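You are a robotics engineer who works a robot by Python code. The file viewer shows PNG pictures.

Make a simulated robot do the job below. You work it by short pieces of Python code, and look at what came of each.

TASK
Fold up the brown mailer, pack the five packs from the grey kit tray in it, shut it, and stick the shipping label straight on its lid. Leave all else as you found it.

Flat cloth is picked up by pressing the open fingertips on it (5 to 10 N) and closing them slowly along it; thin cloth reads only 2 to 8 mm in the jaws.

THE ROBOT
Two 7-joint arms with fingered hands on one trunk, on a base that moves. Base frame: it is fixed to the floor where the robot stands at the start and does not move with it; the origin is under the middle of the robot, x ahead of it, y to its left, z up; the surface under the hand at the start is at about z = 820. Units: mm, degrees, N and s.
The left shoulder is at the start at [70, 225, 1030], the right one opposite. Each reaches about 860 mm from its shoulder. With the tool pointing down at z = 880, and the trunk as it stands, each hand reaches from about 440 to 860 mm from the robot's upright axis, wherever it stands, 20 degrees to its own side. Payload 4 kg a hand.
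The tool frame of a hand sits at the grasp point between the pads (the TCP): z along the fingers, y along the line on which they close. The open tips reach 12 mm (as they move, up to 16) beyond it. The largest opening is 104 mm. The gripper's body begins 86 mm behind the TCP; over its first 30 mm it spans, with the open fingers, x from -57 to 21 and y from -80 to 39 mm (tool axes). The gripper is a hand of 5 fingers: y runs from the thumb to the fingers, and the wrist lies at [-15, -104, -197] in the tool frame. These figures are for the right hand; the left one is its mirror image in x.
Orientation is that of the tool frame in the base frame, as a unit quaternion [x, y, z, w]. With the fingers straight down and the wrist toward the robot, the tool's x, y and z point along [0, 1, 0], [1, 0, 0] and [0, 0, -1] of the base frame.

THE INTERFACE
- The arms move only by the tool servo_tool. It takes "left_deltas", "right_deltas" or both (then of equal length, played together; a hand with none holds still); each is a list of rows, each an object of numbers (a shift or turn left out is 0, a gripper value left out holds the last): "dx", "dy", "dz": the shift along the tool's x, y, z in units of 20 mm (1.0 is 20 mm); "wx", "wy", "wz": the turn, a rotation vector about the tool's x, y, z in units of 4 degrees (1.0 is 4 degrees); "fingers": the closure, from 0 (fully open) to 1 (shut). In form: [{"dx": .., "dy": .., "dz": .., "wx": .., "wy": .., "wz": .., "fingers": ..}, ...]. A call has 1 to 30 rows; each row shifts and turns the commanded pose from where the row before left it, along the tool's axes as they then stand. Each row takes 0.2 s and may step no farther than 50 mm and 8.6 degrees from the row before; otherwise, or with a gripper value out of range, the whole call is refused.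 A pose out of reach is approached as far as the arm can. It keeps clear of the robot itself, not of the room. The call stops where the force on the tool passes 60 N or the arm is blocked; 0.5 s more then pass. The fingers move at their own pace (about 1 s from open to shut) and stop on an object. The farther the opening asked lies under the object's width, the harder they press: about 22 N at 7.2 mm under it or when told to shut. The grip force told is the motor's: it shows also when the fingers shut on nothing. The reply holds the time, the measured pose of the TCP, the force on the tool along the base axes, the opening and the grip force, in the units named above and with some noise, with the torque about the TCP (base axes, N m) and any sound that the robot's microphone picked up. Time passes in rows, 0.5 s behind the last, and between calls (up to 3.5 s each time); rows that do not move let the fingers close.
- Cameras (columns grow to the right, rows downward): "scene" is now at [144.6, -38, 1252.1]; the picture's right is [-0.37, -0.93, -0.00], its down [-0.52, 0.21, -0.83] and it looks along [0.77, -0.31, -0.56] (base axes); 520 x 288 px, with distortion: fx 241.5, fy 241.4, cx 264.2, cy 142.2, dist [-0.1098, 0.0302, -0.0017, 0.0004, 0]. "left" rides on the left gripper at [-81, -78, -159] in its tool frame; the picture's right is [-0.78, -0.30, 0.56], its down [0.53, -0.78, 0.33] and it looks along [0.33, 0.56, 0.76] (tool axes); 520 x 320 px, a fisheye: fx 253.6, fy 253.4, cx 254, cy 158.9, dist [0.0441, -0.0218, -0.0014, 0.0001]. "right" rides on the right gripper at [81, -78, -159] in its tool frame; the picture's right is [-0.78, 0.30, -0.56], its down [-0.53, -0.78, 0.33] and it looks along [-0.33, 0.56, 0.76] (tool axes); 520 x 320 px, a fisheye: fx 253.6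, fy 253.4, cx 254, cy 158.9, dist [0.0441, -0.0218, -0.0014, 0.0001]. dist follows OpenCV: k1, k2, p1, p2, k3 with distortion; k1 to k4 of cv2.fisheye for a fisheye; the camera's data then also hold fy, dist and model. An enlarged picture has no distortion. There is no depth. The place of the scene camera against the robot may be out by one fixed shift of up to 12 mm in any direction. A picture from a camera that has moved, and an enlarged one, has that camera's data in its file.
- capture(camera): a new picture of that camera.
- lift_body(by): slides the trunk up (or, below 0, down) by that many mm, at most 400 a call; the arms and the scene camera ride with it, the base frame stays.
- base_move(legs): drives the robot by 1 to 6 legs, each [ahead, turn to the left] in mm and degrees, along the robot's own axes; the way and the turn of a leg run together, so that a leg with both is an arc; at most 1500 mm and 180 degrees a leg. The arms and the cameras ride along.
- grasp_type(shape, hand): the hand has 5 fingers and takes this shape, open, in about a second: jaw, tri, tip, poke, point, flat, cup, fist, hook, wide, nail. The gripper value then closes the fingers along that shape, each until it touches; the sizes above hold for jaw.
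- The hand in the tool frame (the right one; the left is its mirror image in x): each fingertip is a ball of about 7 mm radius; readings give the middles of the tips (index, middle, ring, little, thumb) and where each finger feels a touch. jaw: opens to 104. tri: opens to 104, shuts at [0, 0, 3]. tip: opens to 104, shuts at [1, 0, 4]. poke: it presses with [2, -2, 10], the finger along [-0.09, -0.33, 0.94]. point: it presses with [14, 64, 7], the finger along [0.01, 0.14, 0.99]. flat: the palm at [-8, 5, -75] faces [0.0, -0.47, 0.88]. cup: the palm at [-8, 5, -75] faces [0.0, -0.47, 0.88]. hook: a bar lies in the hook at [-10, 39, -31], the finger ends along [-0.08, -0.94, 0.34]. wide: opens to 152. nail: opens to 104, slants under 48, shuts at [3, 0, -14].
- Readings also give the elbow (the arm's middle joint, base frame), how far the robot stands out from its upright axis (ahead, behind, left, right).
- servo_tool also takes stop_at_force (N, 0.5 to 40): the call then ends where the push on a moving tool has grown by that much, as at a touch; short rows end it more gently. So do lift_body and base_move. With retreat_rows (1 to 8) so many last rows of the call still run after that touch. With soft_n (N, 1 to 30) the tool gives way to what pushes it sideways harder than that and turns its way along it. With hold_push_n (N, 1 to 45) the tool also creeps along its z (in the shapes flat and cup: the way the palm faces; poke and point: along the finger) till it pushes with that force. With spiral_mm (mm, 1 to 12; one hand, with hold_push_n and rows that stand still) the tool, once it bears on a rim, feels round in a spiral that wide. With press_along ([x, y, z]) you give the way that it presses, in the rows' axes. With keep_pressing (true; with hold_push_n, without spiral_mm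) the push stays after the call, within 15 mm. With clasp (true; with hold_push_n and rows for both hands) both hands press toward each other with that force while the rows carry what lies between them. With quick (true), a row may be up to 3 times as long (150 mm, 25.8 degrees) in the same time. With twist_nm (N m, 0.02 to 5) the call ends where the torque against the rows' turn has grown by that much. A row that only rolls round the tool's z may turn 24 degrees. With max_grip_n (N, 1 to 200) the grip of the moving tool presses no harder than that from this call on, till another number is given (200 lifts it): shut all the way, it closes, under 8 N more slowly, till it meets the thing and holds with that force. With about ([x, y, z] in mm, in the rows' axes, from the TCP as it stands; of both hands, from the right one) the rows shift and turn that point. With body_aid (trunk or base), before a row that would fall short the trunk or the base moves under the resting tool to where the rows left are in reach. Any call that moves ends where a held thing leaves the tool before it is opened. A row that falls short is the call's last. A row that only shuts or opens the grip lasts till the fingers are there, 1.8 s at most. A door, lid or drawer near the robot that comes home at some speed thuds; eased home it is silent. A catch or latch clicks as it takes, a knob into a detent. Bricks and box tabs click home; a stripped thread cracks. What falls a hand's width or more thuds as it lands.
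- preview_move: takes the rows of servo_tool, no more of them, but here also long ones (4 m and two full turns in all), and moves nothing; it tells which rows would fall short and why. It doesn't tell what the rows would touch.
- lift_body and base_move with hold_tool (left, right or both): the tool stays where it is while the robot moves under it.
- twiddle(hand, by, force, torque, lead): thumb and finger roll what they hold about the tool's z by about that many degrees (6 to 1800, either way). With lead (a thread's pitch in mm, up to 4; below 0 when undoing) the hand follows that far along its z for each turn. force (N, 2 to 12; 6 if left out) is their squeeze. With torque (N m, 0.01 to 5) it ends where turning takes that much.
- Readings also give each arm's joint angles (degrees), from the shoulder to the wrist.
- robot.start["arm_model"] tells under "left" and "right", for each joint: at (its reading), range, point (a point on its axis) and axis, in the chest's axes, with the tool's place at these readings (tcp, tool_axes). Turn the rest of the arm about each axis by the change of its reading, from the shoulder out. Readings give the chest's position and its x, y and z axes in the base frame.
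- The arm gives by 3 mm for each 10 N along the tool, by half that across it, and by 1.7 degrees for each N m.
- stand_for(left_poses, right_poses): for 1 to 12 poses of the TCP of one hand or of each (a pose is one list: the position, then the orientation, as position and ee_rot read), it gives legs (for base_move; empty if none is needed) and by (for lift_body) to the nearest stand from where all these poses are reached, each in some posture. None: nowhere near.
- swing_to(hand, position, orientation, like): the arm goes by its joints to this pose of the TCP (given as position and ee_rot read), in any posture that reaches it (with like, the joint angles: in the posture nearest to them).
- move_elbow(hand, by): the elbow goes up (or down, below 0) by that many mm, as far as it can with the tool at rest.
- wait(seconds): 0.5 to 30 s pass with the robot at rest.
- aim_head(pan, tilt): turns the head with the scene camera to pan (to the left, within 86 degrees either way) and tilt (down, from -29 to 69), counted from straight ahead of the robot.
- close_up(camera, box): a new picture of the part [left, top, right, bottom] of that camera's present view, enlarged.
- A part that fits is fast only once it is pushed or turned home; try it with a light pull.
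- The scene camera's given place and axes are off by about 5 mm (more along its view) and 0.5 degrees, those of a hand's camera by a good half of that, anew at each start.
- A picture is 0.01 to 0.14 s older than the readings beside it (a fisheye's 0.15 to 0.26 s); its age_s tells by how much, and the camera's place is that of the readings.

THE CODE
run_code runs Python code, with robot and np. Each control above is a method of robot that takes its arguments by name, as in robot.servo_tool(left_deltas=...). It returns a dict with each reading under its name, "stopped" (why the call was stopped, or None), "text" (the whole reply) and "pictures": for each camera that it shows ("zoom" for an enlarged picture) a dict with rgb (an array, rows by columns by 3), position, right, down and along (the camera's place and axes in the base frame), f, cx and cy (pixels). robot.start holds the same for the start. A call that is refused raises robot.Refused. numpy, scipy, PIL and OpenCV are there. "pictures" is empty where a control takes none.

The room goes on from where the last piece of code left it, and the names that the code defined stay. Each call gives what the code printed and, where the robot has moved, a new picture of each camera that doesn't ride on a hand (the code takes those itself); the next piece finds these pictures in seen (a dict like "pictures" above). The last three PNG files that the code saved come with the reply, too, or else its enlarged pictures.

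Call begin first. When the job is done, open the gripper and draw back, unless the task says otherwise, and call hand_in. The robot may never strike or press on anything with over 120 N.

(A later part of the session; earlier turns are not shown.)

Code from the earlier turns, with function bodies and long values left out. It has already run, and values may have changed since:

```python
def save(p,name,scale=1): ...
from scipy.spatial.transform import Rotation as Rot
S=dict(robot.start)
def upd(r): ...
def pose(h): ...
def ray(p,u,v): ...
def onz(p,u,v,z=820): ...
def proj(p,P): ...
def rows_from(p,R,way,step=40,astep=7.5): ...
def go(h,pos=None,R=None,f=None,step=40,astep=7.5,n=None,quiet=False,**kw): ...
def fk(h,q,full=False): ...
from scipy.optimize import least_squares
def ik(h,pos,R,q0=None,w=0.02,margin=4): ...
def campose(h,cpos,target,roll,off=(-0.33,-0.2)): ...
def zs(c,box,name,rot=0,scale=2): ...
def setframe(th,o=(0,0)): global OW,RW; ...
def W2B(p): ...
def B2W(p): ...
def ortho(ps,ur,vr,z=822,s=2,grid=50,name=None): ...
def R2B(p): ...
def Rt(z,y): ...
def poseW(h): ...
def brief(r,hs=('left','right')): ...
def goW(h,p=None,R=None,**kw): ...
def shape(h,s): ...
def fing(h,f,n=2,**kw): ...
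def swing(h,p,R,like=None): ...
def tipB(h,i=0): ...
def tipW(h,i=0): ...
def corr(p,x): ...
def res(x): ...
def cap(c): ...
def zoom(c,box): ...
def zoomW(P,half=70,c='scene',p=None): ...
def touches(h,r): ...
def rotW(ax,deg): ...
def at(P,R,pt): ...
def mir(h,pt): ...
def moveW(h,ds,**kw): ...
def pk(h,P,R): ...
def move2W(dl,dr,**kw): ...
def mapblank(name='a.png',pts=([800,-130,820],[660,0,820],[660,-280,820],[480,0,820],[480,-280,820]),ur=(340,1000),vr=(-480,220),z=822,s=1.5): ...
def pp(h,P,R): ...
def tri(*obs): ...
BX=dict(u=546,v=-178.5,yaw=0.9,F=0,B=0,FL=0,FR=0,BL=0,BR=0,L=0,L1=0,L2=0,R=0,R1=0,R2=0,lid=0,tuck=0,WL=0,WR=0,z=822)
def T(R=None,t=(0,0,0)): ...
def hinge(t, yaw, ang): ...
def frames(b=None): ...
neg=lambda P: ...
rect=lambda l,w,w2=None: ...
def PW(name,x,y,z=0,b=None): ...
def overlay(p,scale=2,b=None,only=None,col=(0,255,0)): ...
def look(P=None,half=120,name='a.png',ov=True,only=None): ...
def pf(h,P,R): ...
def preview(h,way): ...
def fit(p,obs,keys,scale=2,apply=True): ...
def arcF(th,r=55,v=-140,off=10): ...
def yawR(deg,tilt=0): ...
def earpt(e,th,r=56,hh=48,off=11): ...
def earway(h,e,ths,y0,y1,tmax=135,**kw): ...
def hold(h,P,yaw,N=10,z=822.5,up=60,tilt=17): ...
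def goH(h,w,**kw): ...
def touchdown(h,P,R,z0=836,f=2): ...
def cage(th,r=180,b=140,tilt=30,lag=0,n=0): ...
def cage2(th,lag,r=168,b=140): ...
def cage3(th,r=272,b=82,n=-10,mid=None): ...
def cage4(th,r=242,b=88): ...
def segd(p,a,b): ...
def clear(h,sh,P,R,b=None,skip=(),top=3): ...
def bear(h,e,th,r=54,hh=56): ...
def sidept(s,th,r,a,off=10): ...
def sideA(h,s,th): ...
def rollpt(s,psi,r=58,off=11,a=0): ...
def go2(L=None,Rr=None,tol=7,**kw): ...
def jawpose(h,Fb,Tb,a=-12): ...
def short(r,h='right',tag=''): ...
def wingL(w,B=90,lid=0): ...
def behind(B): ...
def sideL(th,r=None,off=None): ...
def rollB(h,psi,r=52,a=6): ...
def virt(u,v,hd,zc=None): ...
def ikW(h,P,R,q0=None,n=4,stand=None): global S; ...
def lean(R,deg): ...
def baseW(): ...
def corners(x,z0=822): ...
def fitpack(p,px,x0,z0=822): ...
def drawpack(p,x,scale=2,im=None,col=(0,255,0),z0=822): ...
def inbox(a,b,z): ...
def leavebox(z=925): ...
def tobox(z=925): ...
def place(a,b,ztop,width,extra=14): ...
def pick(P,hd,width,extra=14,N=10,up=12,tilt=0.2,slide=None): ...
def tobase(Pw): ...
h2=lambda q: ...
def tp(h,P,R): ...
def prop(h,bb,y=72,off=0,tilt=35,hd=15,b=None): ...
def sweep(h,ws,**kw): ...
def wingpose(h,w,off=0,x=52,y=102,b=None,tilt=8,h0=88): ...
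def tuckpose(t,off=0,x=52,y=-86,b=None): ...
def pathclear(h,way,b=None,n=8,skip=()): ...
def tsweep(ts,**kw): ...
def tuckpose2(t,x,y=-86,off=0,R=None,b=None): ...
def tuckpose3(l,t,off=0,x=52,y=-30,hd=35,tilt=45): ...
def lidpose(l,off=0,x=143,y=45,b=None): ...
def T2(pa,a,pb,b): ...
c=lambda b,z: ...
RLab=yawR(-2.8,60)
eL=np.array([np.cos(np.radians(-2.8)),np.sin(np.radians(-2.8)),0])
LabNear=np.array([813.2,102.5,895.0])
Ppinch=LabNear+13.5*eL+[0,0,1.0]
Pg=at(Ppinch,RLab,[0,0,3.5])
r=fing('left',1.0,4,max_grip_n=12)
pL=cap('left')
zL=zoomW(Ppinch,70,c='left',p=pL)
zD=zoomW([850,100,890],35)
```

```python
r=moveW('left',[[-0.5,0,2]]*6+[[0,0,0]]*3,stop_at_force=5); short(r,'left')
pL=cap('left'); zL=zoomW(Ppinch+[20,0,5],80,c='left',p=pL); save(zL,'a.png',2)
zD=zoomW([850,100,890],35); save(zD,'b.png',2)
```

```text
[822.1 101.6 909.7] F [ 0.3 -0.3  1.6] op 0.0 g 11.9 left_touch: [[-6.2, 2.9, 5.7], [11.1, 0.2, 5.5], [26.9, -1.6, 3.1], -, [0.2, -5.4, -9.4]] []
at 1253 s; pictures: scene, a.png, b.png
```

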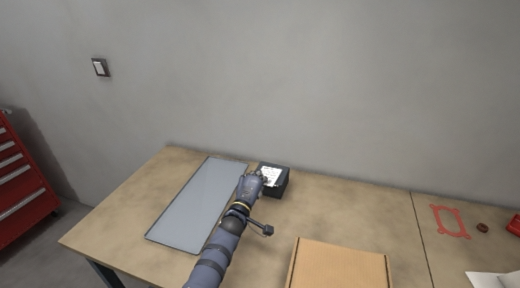

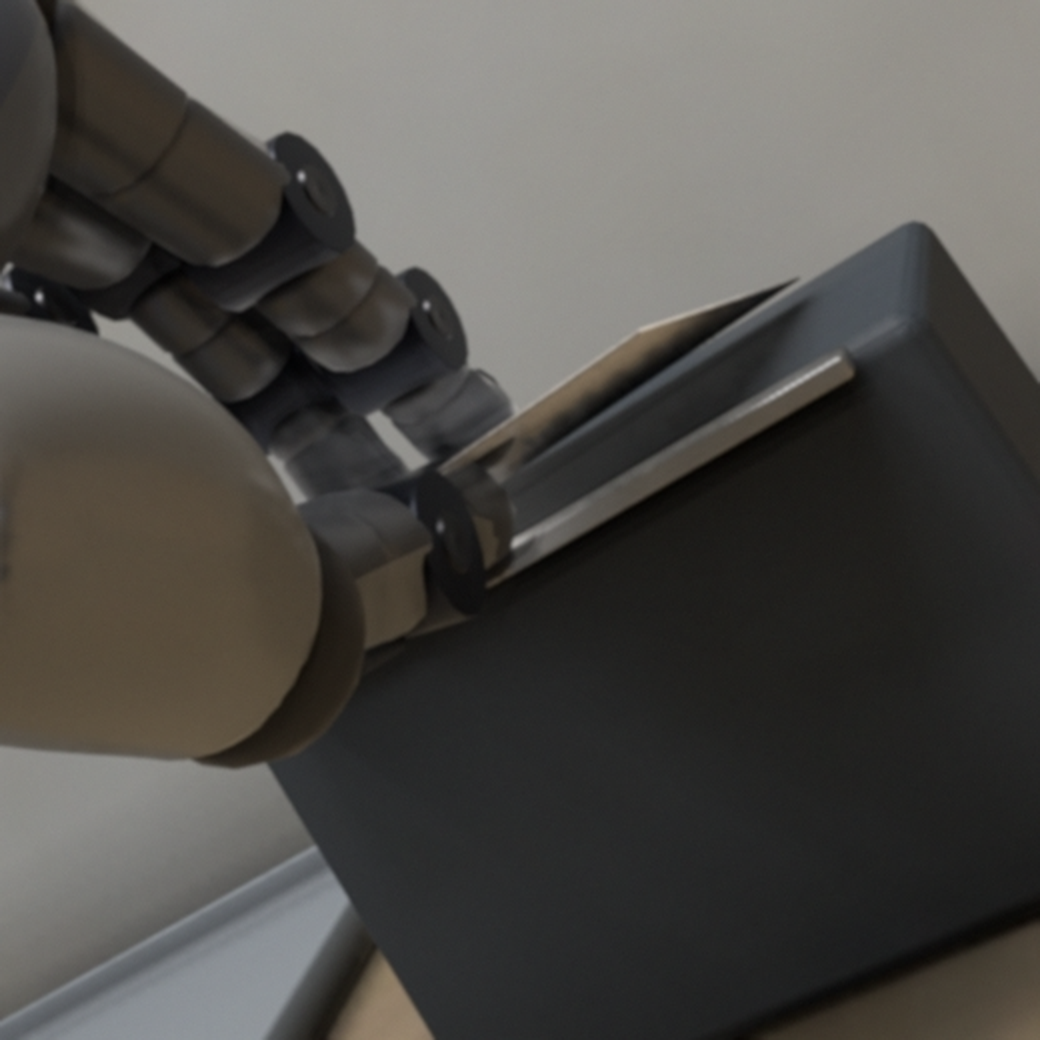

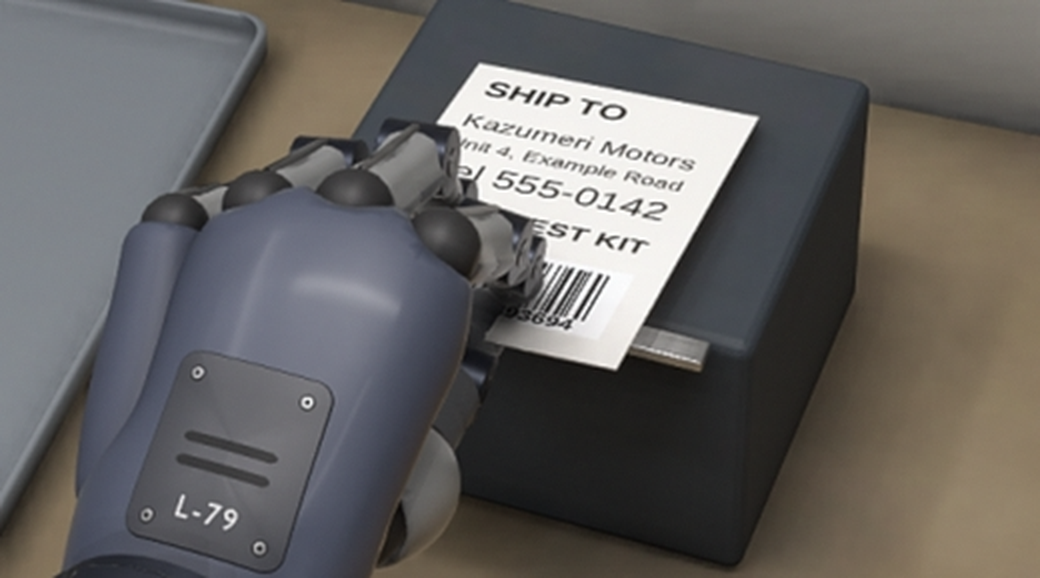

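```python
r=moveW('left',[[0,0,4]]*6+[[0,0,0]]*2,stop_at_force=5); short(r,'left')
r=moveW('left',[[0,0,6]]*10+[[0,0,0]]*2); short(r,'left'); print(S['left_fingertips'])
P=poseW('left')[0]
pL=cap('left'); zL=zoomW(P+[45,0,-20],80,c='left',p=pL); save(zL,'a.png',2)
zD=zoomW(P+[45,0,-20],35); save(zD,'b.png',2)
```

```text
[822.1 101.7 933.4] F [0.3 0.1 0.1] op 0.0 g 12.0 left_touch: [[-5.7, 0.6, 5.7], [9.3, -2.3, 3.3], [26.0, -4.1, 0.1], -, [-0.2, -2.8, 2.0]] []
 [821.3 102.1 993.6] F [-0.1 -0.2 -0. ] op 0.0 g 12.0 left_touch: [[-5.9, 0.1, 4.5], [8.9, -2.1, 3.3], [26.0, -3.3, -0.5], -, [-0.1, -1.2, 1.4]] []
[[-5.5, 5.6, 4.4], [10.2, 3.6, 3.2], [26.1, 2.7, 0.2], [43.3, 1.7, -12.1], [-0.7, -4.9, 2.4]]
at 1257 s; pictures: scene, a.png, b.png
```

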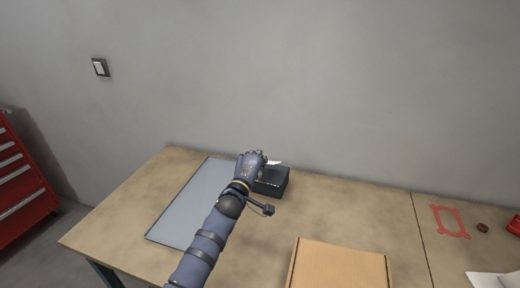

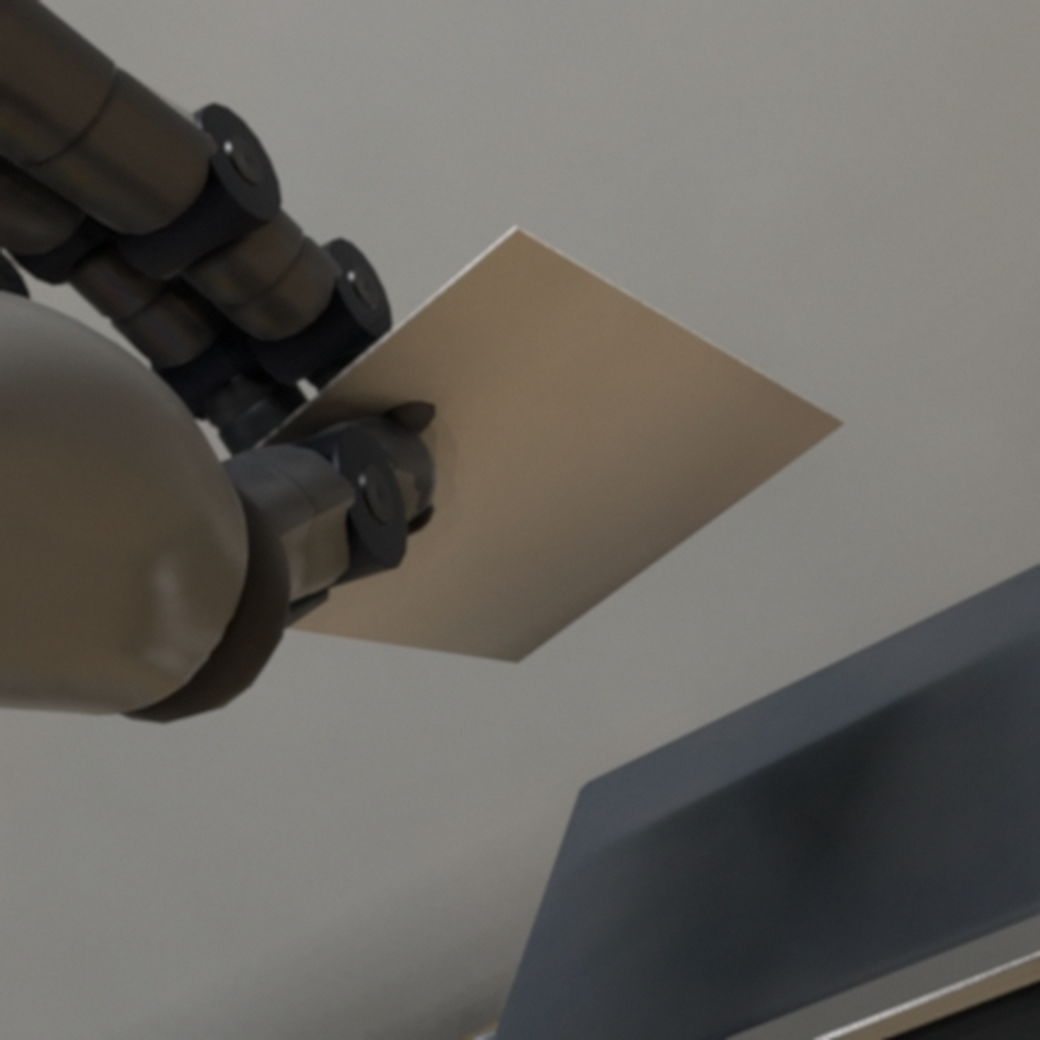

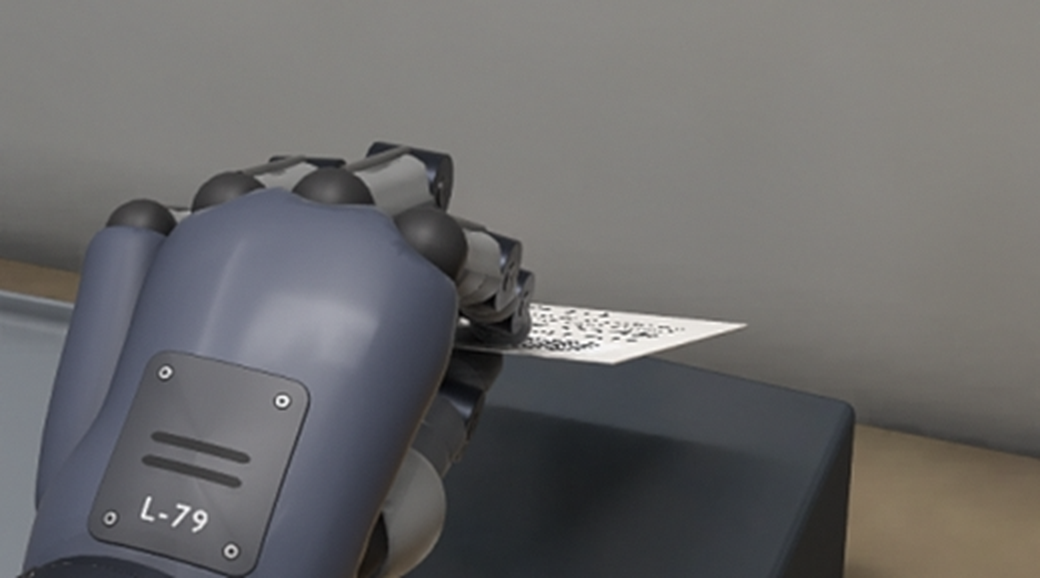

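```python
LL,LW=114.3,76.2
def labpts(x,P,R):
    """x: pose of the label in the tool frame (near-edge centre, rotvec). label axes: 0 along, 1 left, 2 up"""
    Rl=Rot.from_rotvec(x[3:6])*Rot.from_matrix(np.array([[0,1,0],[0,0,1],[1,0,0]]))
    c=np.array([(0,LW/2,0),(0,-LW/2,0),(LL,-LW/2,0),(LL,LW/2,0)])   # NL NR FR FL
    return P+R.apply(x[:3]+Rl.apply(c))
def linedist(q,a,b):
    d=(b-a)/np.linalg.norm(b-a); v=np.array(q)-a; return d[0]*v[1]-d[1]*v[0]
def fitlab(obs,lines,P,R,x0):
    def f(x):
        c=W2B(labpts(x,P,R)); e=[]
        for p,i,q,w in obs: e+=list(w*((proj(p,c[i])[0]+0.5)*2-0.5-np.array(q)))
        for p,i,j,q,w in lines:
            a=(proj(p,c[[i,j]])+0.5)*2-0.5; e.append(w*linedist(q,a[0],a[1]))
        return e
    s=least_squares(f,x0); print(np.round(s.fun,1)); return s.x
def labinfo(c):
    al=(c[2]+c[3]-c[0]-c[1])/2; sd=(c[0]+c[3]-c[1]-c[2])/2
    print('yaw(long) %.1f yaw(far edge) %.1f pitch %.1f roll(left up) %.1f'%(np.degrees(np.arctan2(al[1],al[0])),np.degrees(np.arctan2(-sd[0],sd[1])),np.degrees(np.arcsin(al[2]/LL)),np.degrees(np.arcsin(sd[2]/LW)))); print(c)
P,R=poseW('left')
xl=fitlab([(zL,1,(517,227),1),(zL,2,(844,423),1),(zL,3,(518,662),1),(zD,1,(612,363),1),(zD,2,(748,324),1)],[(zL,0,3,(290,629),1),(zL,0,1,(258,443),1),(zD,2,3,(532,302),1),(zD,0,1,(460,345),0.5)],P,R,np.array([0,0,-12,0,0,0.]))
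print(xl[:3],np.degrees(xl[3:])); labinfo(labpts(xl,P,R))
xl2=fitlab([(zL,1,(517,227),1),(zL,2,(844,423),1),(zL,3,(518,662),1)],[(zL,0,3,(290,629),1),(zL,0,1,(258,443),1)],P,R,xl)
print(xl2[:3],np.degrees(xl2[3:])); labinfo(labpts(xl2,P,R))
```

```text
[-2.3  0.8 -6.1 -0.1  1.1 -1.2  1.9 -1.   0.3  2.5  6.5 -4.   6.7 -1.8]
[  0.2  -0.1 -12.2] [ 1.8 -2.  -8.1]
yaw(long) -4.8 yaw(far edge) -0.1 pitch -31.5 roll(left up) -7.6
[[ 810.7  140.5  994.6]
 [ 810.5   65.  1004.6]
 [ 907.6   56.8  944.9]
 [ 907.8  132.3  934.9]]
[-0.8 -0.5  0.8 -0.1 -1.2  0.5  0.9 -1.4]
[ -1.6  -2.8 -17.6] [ 1.4 -2.  -7.6]
yaw(long) -4.8 yaw(far edge) -0.5 pitch -31.1 roll(left up) -7.1
[[ 804.9  139.   995.2]
 [ 804.2   63.3 1004.6]
 [ 901.8   55.2  945.6]
 [ 902.4  130.8  936.2]]
at 1257 s; pictures: none, as the robot has not moved
```

```python
xl=(xl+xl2)/2
def labR(x): return Rot.from_rotvec(x[3:6])*Rot.from_matrix(np.array([[0,1,0],[0,0,1],[1,0,0]]))
def toolfor(Pfar,yaw,pitch,x):
    """tool pose that puts the middle of the label's far edge at Pfar"""
    Rl=Rot.from_euler('z',yaw,degrees=True)*Rot.from_euler('y',pitch,degrees=True)
    R=Rl*labR(x).inv(); return np.array(Pfar)-R.apply(x[:3]+labR(x).apply([LL,0,0])),R
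P,R=poseW('left')
goH('left',[(P+[-110,0,10],R)],quiet=True,step=25)
r=upd(robot.lift_body(by=130,hold_tool='both')); short(r,'left'); print(S['chest position'],B2W(S['left_elbow']))
Ph,Rh=toolfor(inbox(58,-21,935),BX['yaw'],27,xl); print(Ph,ikW('left',Ph,Rh,n=1))
way=[([610,0,1000],Rh),([550,-120,995],Rh),(Ph,Rh)]
preview('left',way+[(Ph-[0,0,50],Rh)])
```

```text
[ 711.7  101.9 1002.2] F [0.4 0.1 0.2] op 0.0 g 11.7 left_touch: [[-6.0, 0.2, 4.0], [9.7, -2.1, 3.3], [27.2, -4.1, -0.3], -, [0.1, -0.8, 2.1]] []
[35.1, -145.3, 1388.2] [ 185.8  111.4 1064.8]
[ 542.9 -195.5  981.9] (array([-14., -19., -32.,  73.,  24.,  42., -55.]), 0.0, 0.0, 4)
every row is in reach
left fingertips at the last pose, as now bent (base frame): [[459.0, -359.0, 936.0], [463.0, -343.0, 938.0], [465.0, -325.0, 940.0], [459.0, -309.0, 947.0], [456.0, -351.0, 929.0]]
at 1261 s; pictures: scene
```

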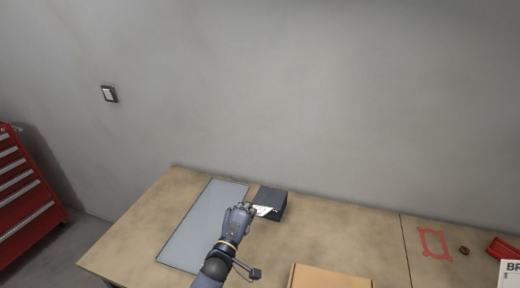

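```python
r=upd(robot.move_elbow(hand='left',by=110)); short(r,'left'); print(S['left_joint angles'],B2W(S['left_elbow']))
preview('left',way+[(Ph-[0,0,50],Rh)])
r=goH('left',way,quiet=True,step=25,astep=5); short(r,'left'); print(S['left_joint angles'],B2W(S['left_elbow']))
r=upd(robot.aim_head(pan=-10,tilt=52))
zD=zoomW([580,-180,910],65); save(zD,'b.png',2)
P,R=poseW('left')
pL=cap('left'); zL=zoomW(P+[45,0,-25],90,c='left',p=pL); save(zL,'a.png',2)
```

```text
[ 711.8  102.5 1002.4] F [-0.  -0.2  0.1] op 0.0 g 12.1 left_touch: [[-6.1, -0.6, 4.2], [10.3, -2.5, 2.9], [27.3, -2.9, -0.7], -, [-0.2, -0.7, 2.8]] ['left hand out of reach, approached as far as the arm can: row 1']
[30.3, 34.2, -67.3, 77.2, 96.7, 45.9, -45.9] [ 259.2  284.2 1143.2]
every row is in reach
left fingertips at the last pose, as now bent (base frame): [[461.0, -361.0, 933.0], [465.0, -345.0, 936.0], [467.0, -327.0, 938.0], [461.0, -311.0, 945.0], [457.0, -352.0, 927.0]]
 [ 545.4 -197.   980.3] F [-0.2 -0.2  0. ] op 0.0 g 11.9 left_touch: [[-6.0, -0.5, 3.7], [9.0, -2.5, 3.1], [25.0, -4.1, 0.4], -, [-0.5, -1.0, 3.1]] []
[13.4, 0.1, -77.6, 73.0, 86.6, 71.5, -79.8] [ 209.    94.7 1067.6]
at 1269 s; pictures: scene, b.png, a.png
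```

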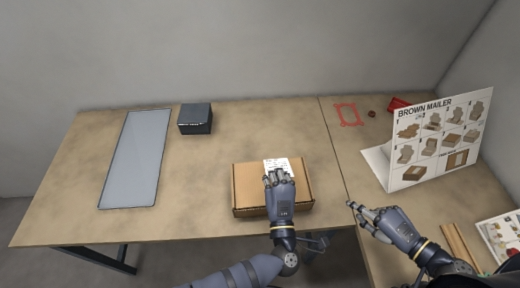

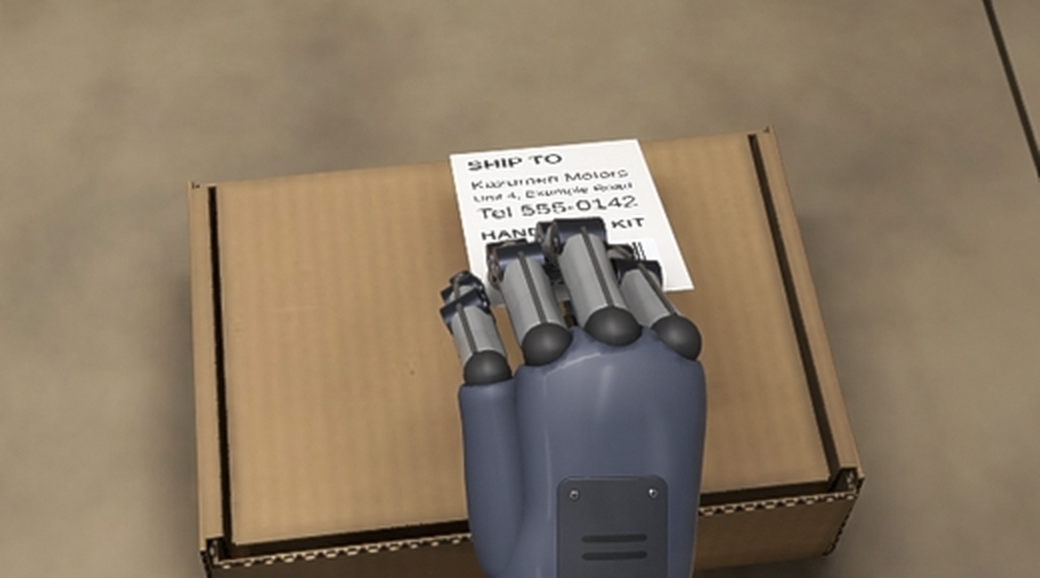

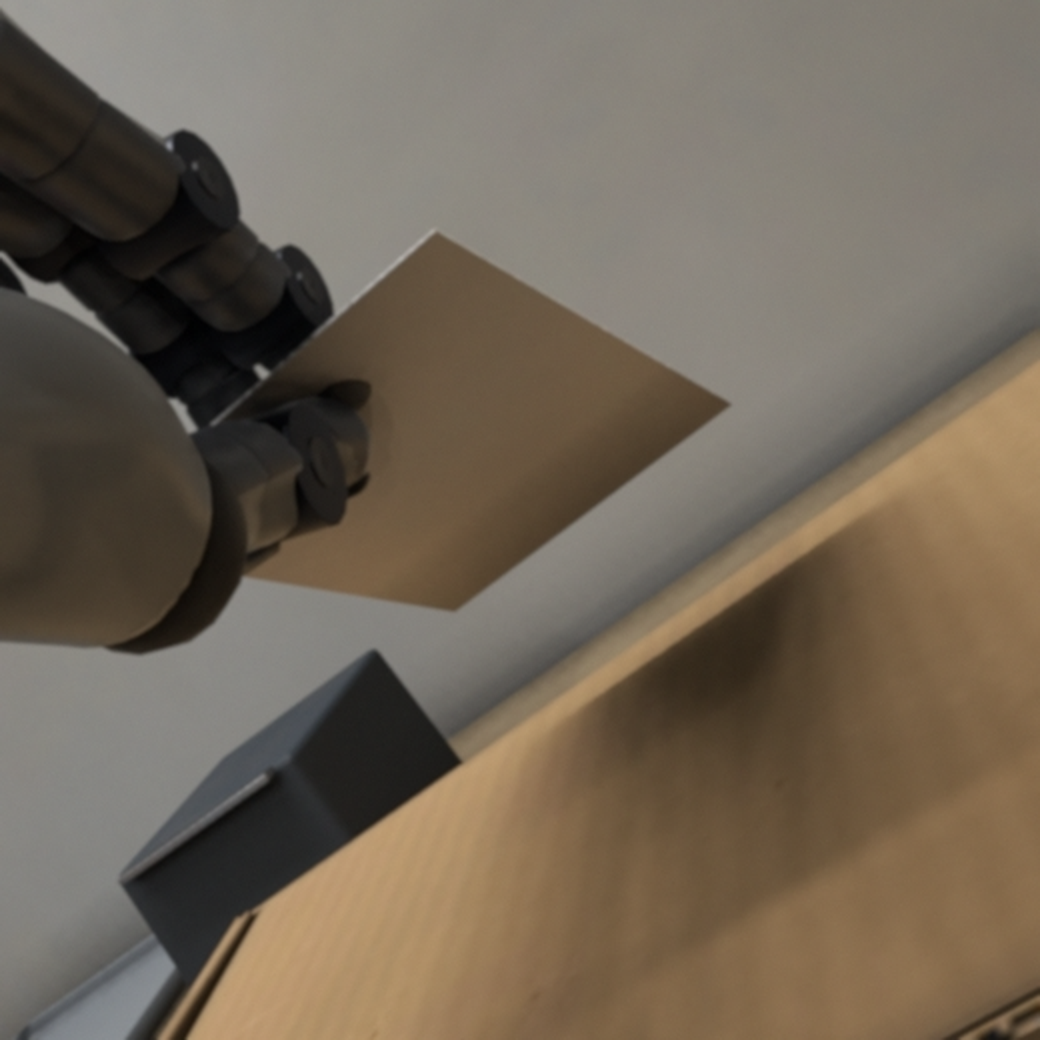

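```python
lidc=np.array([B2W(onz(zD,h2(q[0]),h2(q[1]),zz)) for q,zz in(((217,185),901),((749,134),901),((829,476),898),((233,543),898))])
print(lidc)
def quadyaw(c):  # BL BR FR FL
    a=lambda d:np.degrees(np.arctan2(d[1],d[0]))
    return np.round([a(c[0]-c[3]),a(c[1]-c[2]),a(c[0]-c[1])-90,a(c[3]-c[2])-90],2)
print(quadyaw(lidc),lidc.mean(0))
xl3=fitlab([(zL,1,(436,231),.5),(zL,2,(731,404),.5),(zL,3,(456,611),.5),(zD,1,(694,289),1),(zD,2,(637,139),1),(zD,3,(450,155),1)],[(zL,0,3,(247,578),.5),(zL,0,1,(212,424),.5),(zD,0,3,(468,270),1),(zD,0,1,(497,305),1)],P,R,xl)
print(xl3[:3],np.degrees(xl3[3:])); labinfo(labpts(xl3,P,R))
```

```text
[[ 644.   -60.1  901. ]
 [ 651.6 -285.8  901. ]
 [ 497.7 -289.9  898. ]
 [ 489.2  -65.3  898. ]]
[1.9 1.5 1.9 2.1] [ 570.6 -175.2  899.5]
[-0.5  0.4 -0.8 -0.3  1.  -1.6 -2.3 -1.2 -0.9  1.  -0.6  2.3  4.  -1.7 -1.1 -1.6]
[  1.8  -0.6 -13.5] [ 3.5 -3.2 -8.2]
yaw(long) 1.0 yaw(far edge) 1.3 pitch -29.2 roll(left up) -0.6
[[ 531.9 -158.3  985.2]
 [ 533.7 -234.5  985.9]
 [ 633.4 -232.7  930.1]
 [ 631.6 -156.5  929.3]]
at 1269 s; pictures: none, as the robot has not moved
```

```python
xl=xl3; YAW=1.85; eB=np.array([np.cos(np.radians(YAW)),np.sin(np.radians(YAW)),0]); nB=np.array([-eB[1],eB[0],0])
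LC=np.array([570.6,-175.2,899.5])-21*nB; FAR=LC+57.15*eB; FAR[2]=900.5
Ph,Rh=toolfor(FAR+[0,0,5],YAW,27,xl)
r=goH('left',[(Ph,Rh)],quiet=True,step=8,astep=2); short(r,'left')
Rf=yawR(YAW+80,8)
Pf=tp('right',FAR-8*eB+[0,-60,60],Rf)
way=[([520,-390,1000],yawR(55,22)),(Pf,Rf)]
preview('right',way+[(tp('right',FAR-8*eB+[0,0,10],Rf),Rf)])
goH('right',way,quiet=True,step=30)
zD=zoomW([590,-180,910],60); save(zD,'b.png',2)
P,R=poseW('left'); labinfo(labpts(xl,P,R))
ortho([zD],(470,670),(-310,-40),z=902,s=4,grid=0,name='c.png')
pR=cap('right'); zR=zoomW(FAR-40*eB+[0,0,20],80,c='right',p=pR); save(zR,'a.png',2)
```

```text
[ 537.7 -196.   954.4] F [ 0.3  0.2 -0.3] op 0.0 g 11.0 left_touch: [[-6.5, -0.3, 4.3], [9.4, -1.8, 2.6], [25.7, -4.2, -0.4], -, [-0.8, -0.1, 3.1]] []
every row is in reach
right fingertips at the last pose, as now bent (base frame): [[530.0, -376.0, 909.0], [517.0, -455.0, 956.0], [529.0, -466.0, 961.0], [540.0, -471.0, 965.0], [511.0, -406.0, 931.0]]
yaw(long) 1.8 yaw(far edge) 1.8 pitch -26.8 roll(left up) -0.1
[[ 524.2 -158.   959.4]
 [ 526.6 -234.1  959.5]
 [ 628.6 -231.   908. ]
 [ 626.2 -154.8  907.9]]
at 1274 s; pictures: scene, b.png, c.png, a.png
```

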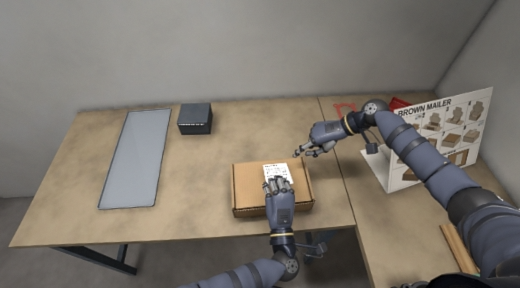

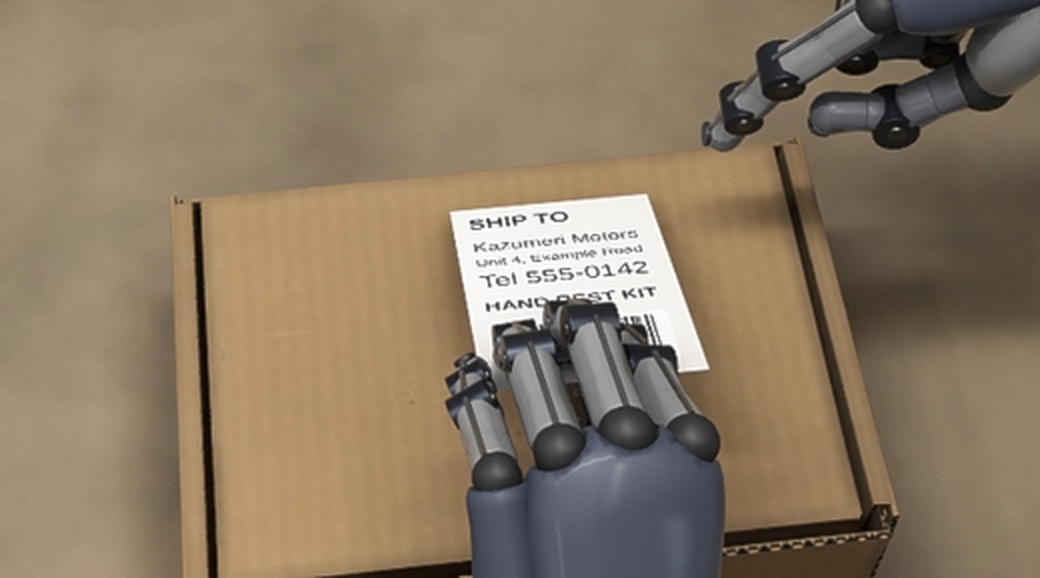

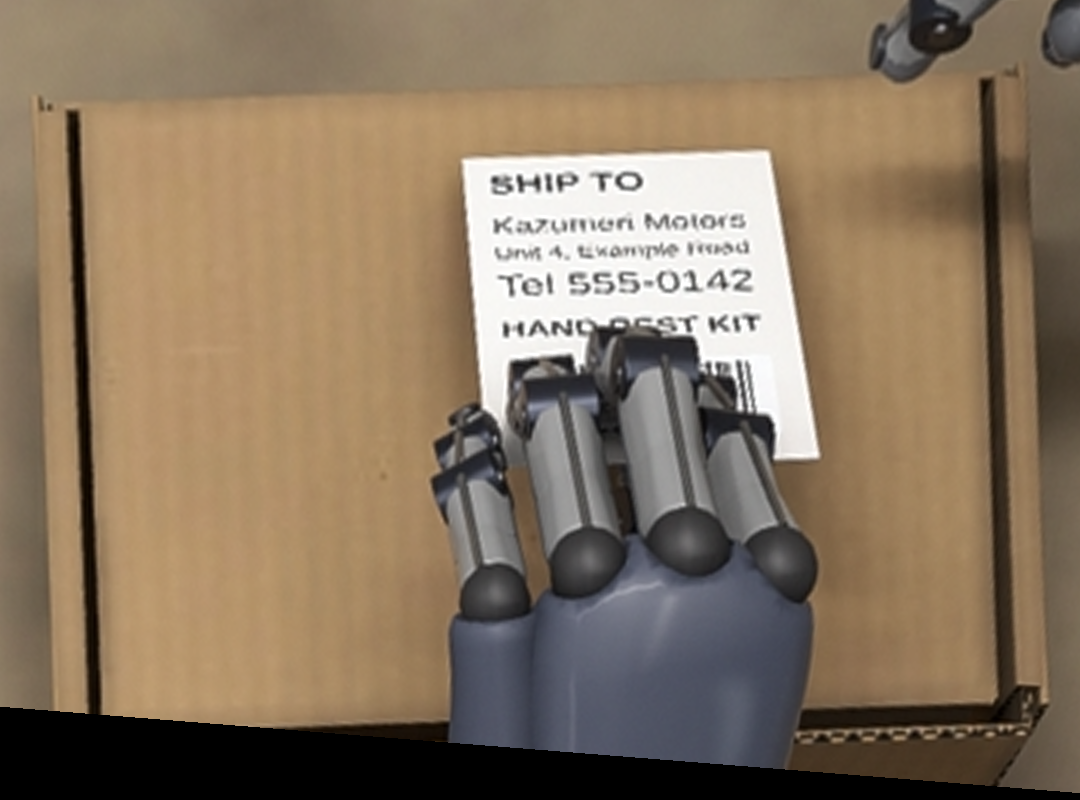

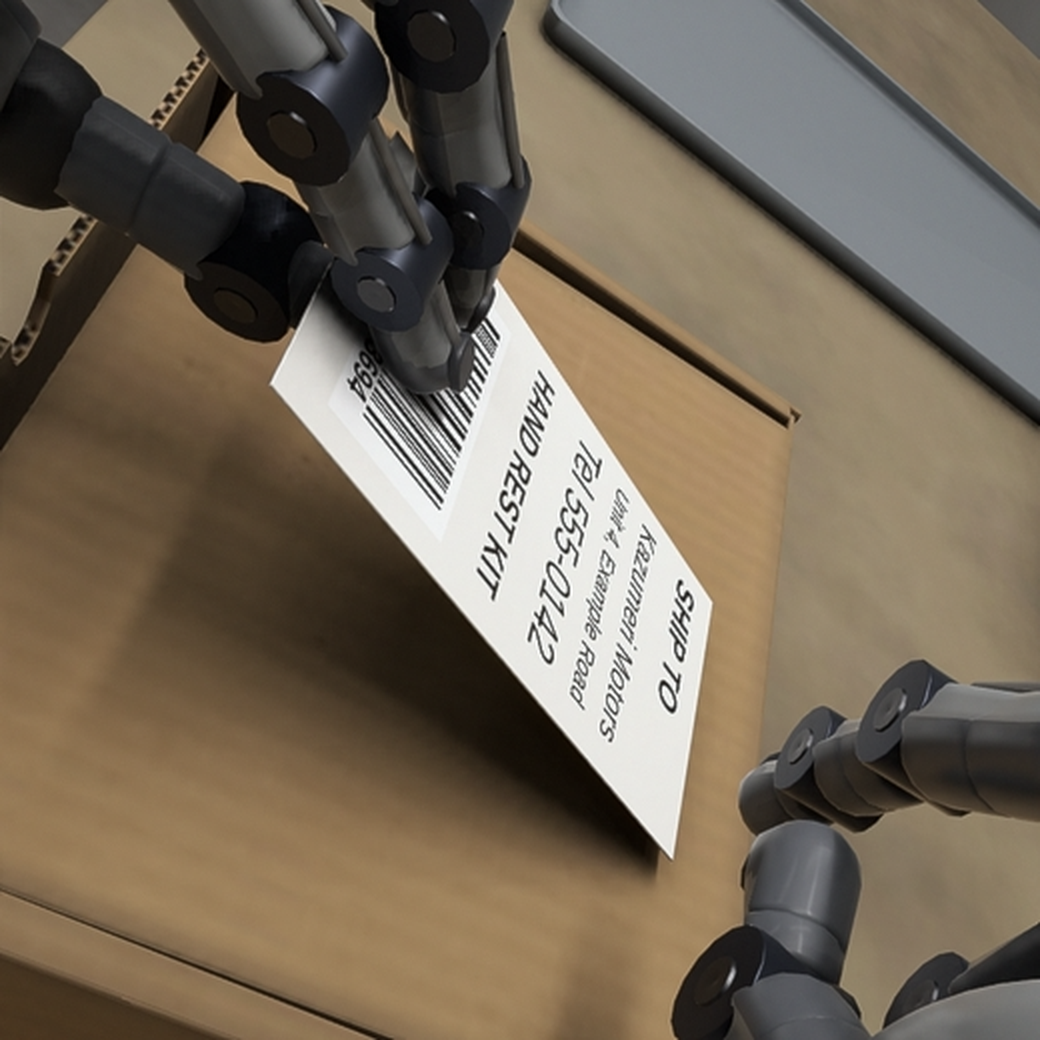

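```python
Ph,Rh=toolfor(FAR+[0,0,3],YAW+0.5,27,xl)
r=goH('left',[(Ph,Rh)],quiet=True,step=3,astep=1)
r=moveW('left',[[0,0,-1.5]]*4+[[0,0,0]]*3); short(r,'left')
P,R=poseW('left'); labinfo(labpts(xl,P,R))
zD=zoomW([600,-180,905],60)
ortho([zD],(500,670),(-310,-40),z=901,s=4,grid=0,name='c.png')
pR=cap('right'); zR=zoomW(FAR-40*eB+[0,0,20],80,c='right',p=pR); save(zR,'a.png',2)
pL=cap('left'); zL=zoomW(P+[45,0,-25],90,c='left',p=pL); save(zL,'b.png',2)
```

```text
[ 540.8 -197.2  944.9] F [ 0.1 -0.  -0. ] op 0.0 g 11.7 left_touch: [[-5.4, -0.6, 3.1], [8.8, -1.9, 3.0], [26.2, -3.5, -0.2], -, [0.3, -1.2, 2.0]] []
yaw(long) 2.4 yaw(far edge) 2.4 pitch -27.3 roll(left up) -0.0
[[ 526.5 -158.5  950. ]
 [ 529.8 -234.6  950.1]
 [ 631.3 -230.3  897.6]
 [ 628.  -154.2  897.6]]
at 1276 s; pictures: scene, c.png, a.png, b.png
```

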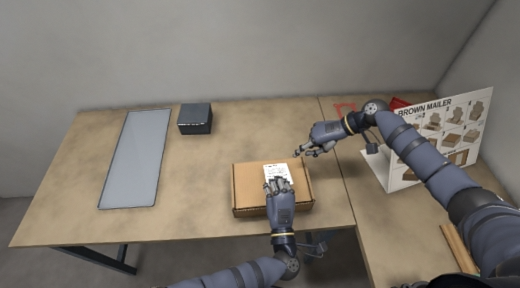

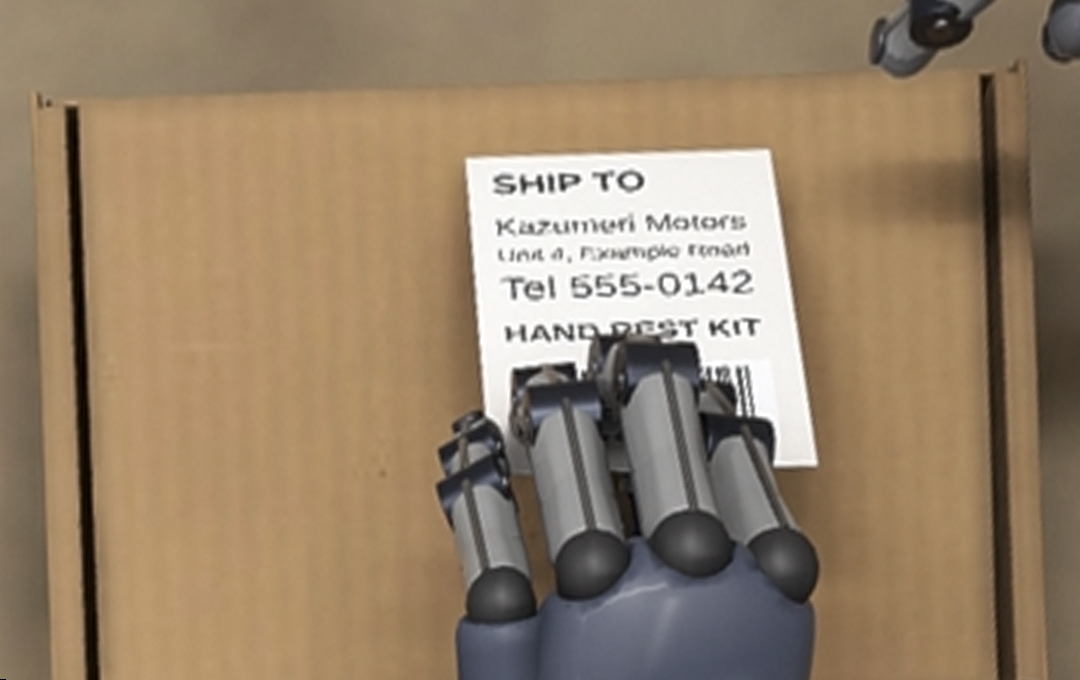

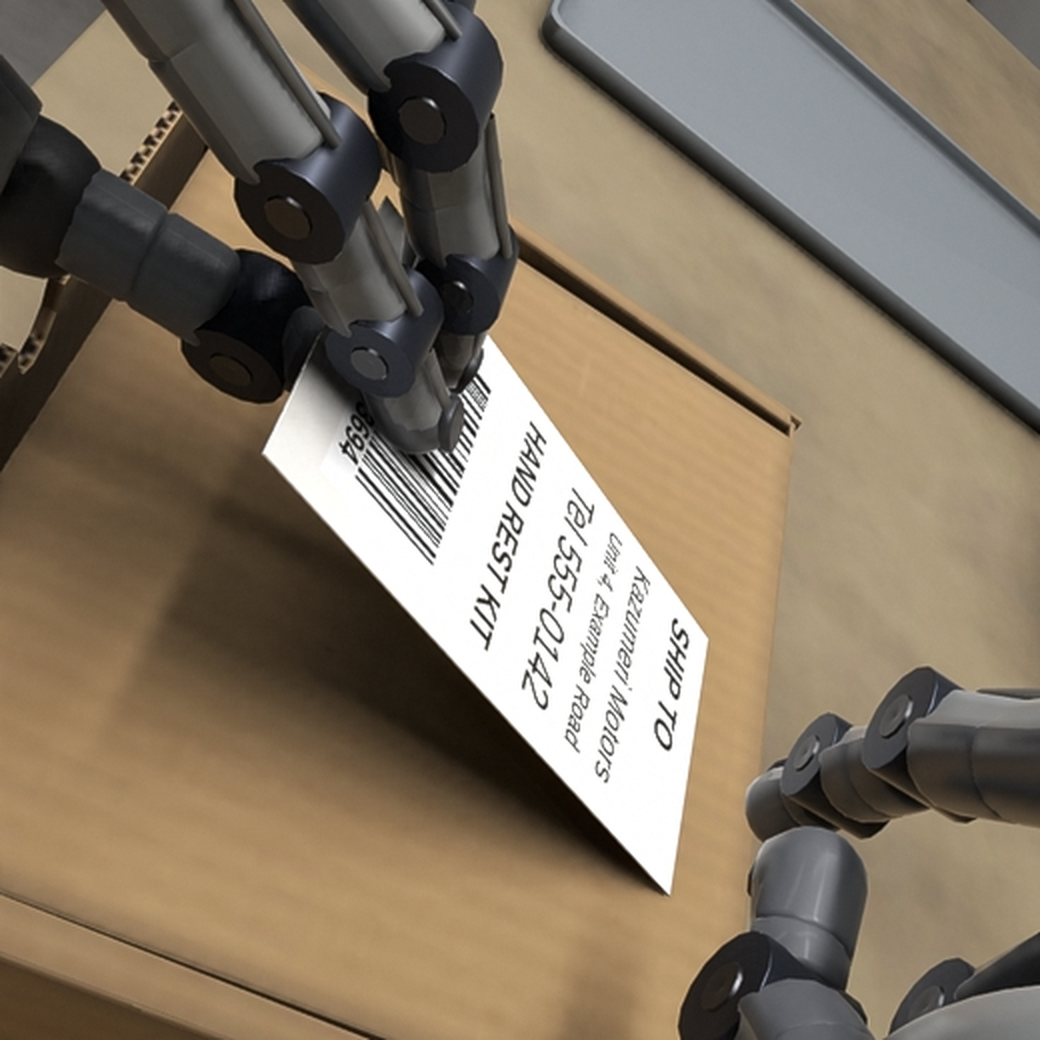

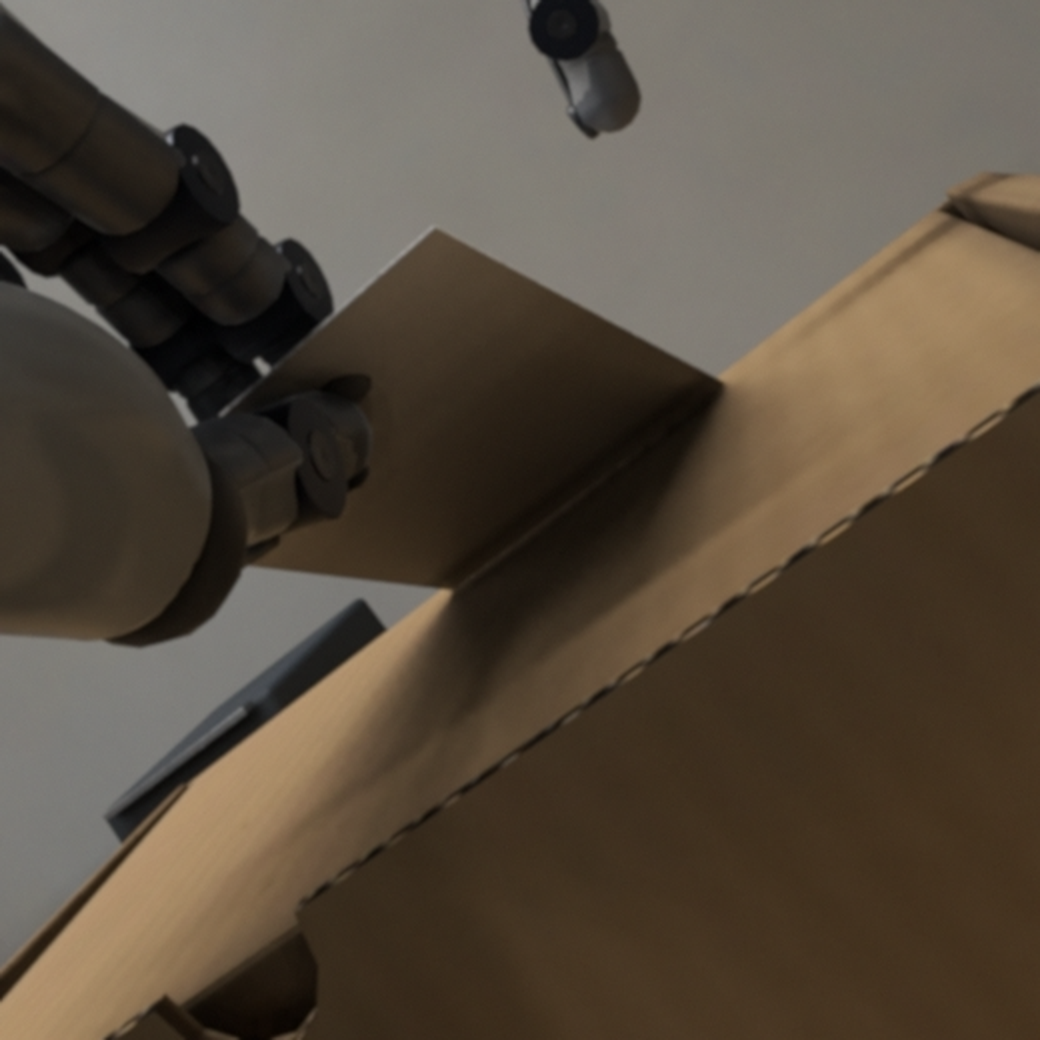

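```python
r=moveW('left',[[-1.2,0,-1.4]]*5+[[0,0,0]]*2); short(r,'left')
zD=zoomW([600,-180,905],60)
o=ortho([zD],(500,670),(-310,-40),z=901,s=4,grid=0,name='c.png')
m=(o.min(2)>200); ys=[np.argmax(m[100:,x])+100 for x in range(480,750,10)]; k=np.polyfit(range(480,750,10),ys,1); uf=670-np.polyval(k,617)/4
print('far edge u',uf,'slope',np.degrees(np.arctan(-k[0])))
Pt=np.array([uf-9,-194.6,0])
goH('right',[(tp('right',Pt+[0,0,940],Rf),Rf),(tp('right',Pt+[0,0,917],Rf),Rf)],quiet=True,step=15)
r=moveW('right',[[0,0,-1]]*10,stop_at_force=1.2); short(r,'right'); print(tipW('right'))
pR=cap('right'); zR=zoomW(FAR-40*eB+[0,0,20],80,c='right',p=pR); save(zR,'a.png',2)
zD=zoomW([600,-180,905],60); save(zD,'b.png',2)
```

```text
[ 534.4 -198.7  936.2] F [0.2 0.1 0.2] op 0.0 g 11.7 left_touch: [[-6.5, -1.1, 3.8], [9.2, -2.6, 4.2], [26.7, -4.7, 0.1], -, [0.4, -0.9, 1.9]] []
far edge u 628.276923076923 slope 1.7903474204221472
 [ 622.6 -256.7  902.8] F [0.2 0.5 0.9] op 0.0 g 0.0 right_touch: [[16.2, 61.8, 4.8], -, -, -, -] ["stopped in row 10 (right hand): the force on the tool changed by as much as was asked; the commanded pose now lies on the row's line, as far along as the tool got"]
[ 618.  -193.4  911.3]
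at 1282 s; pictures: scene, c.png, a.png, b.png
```

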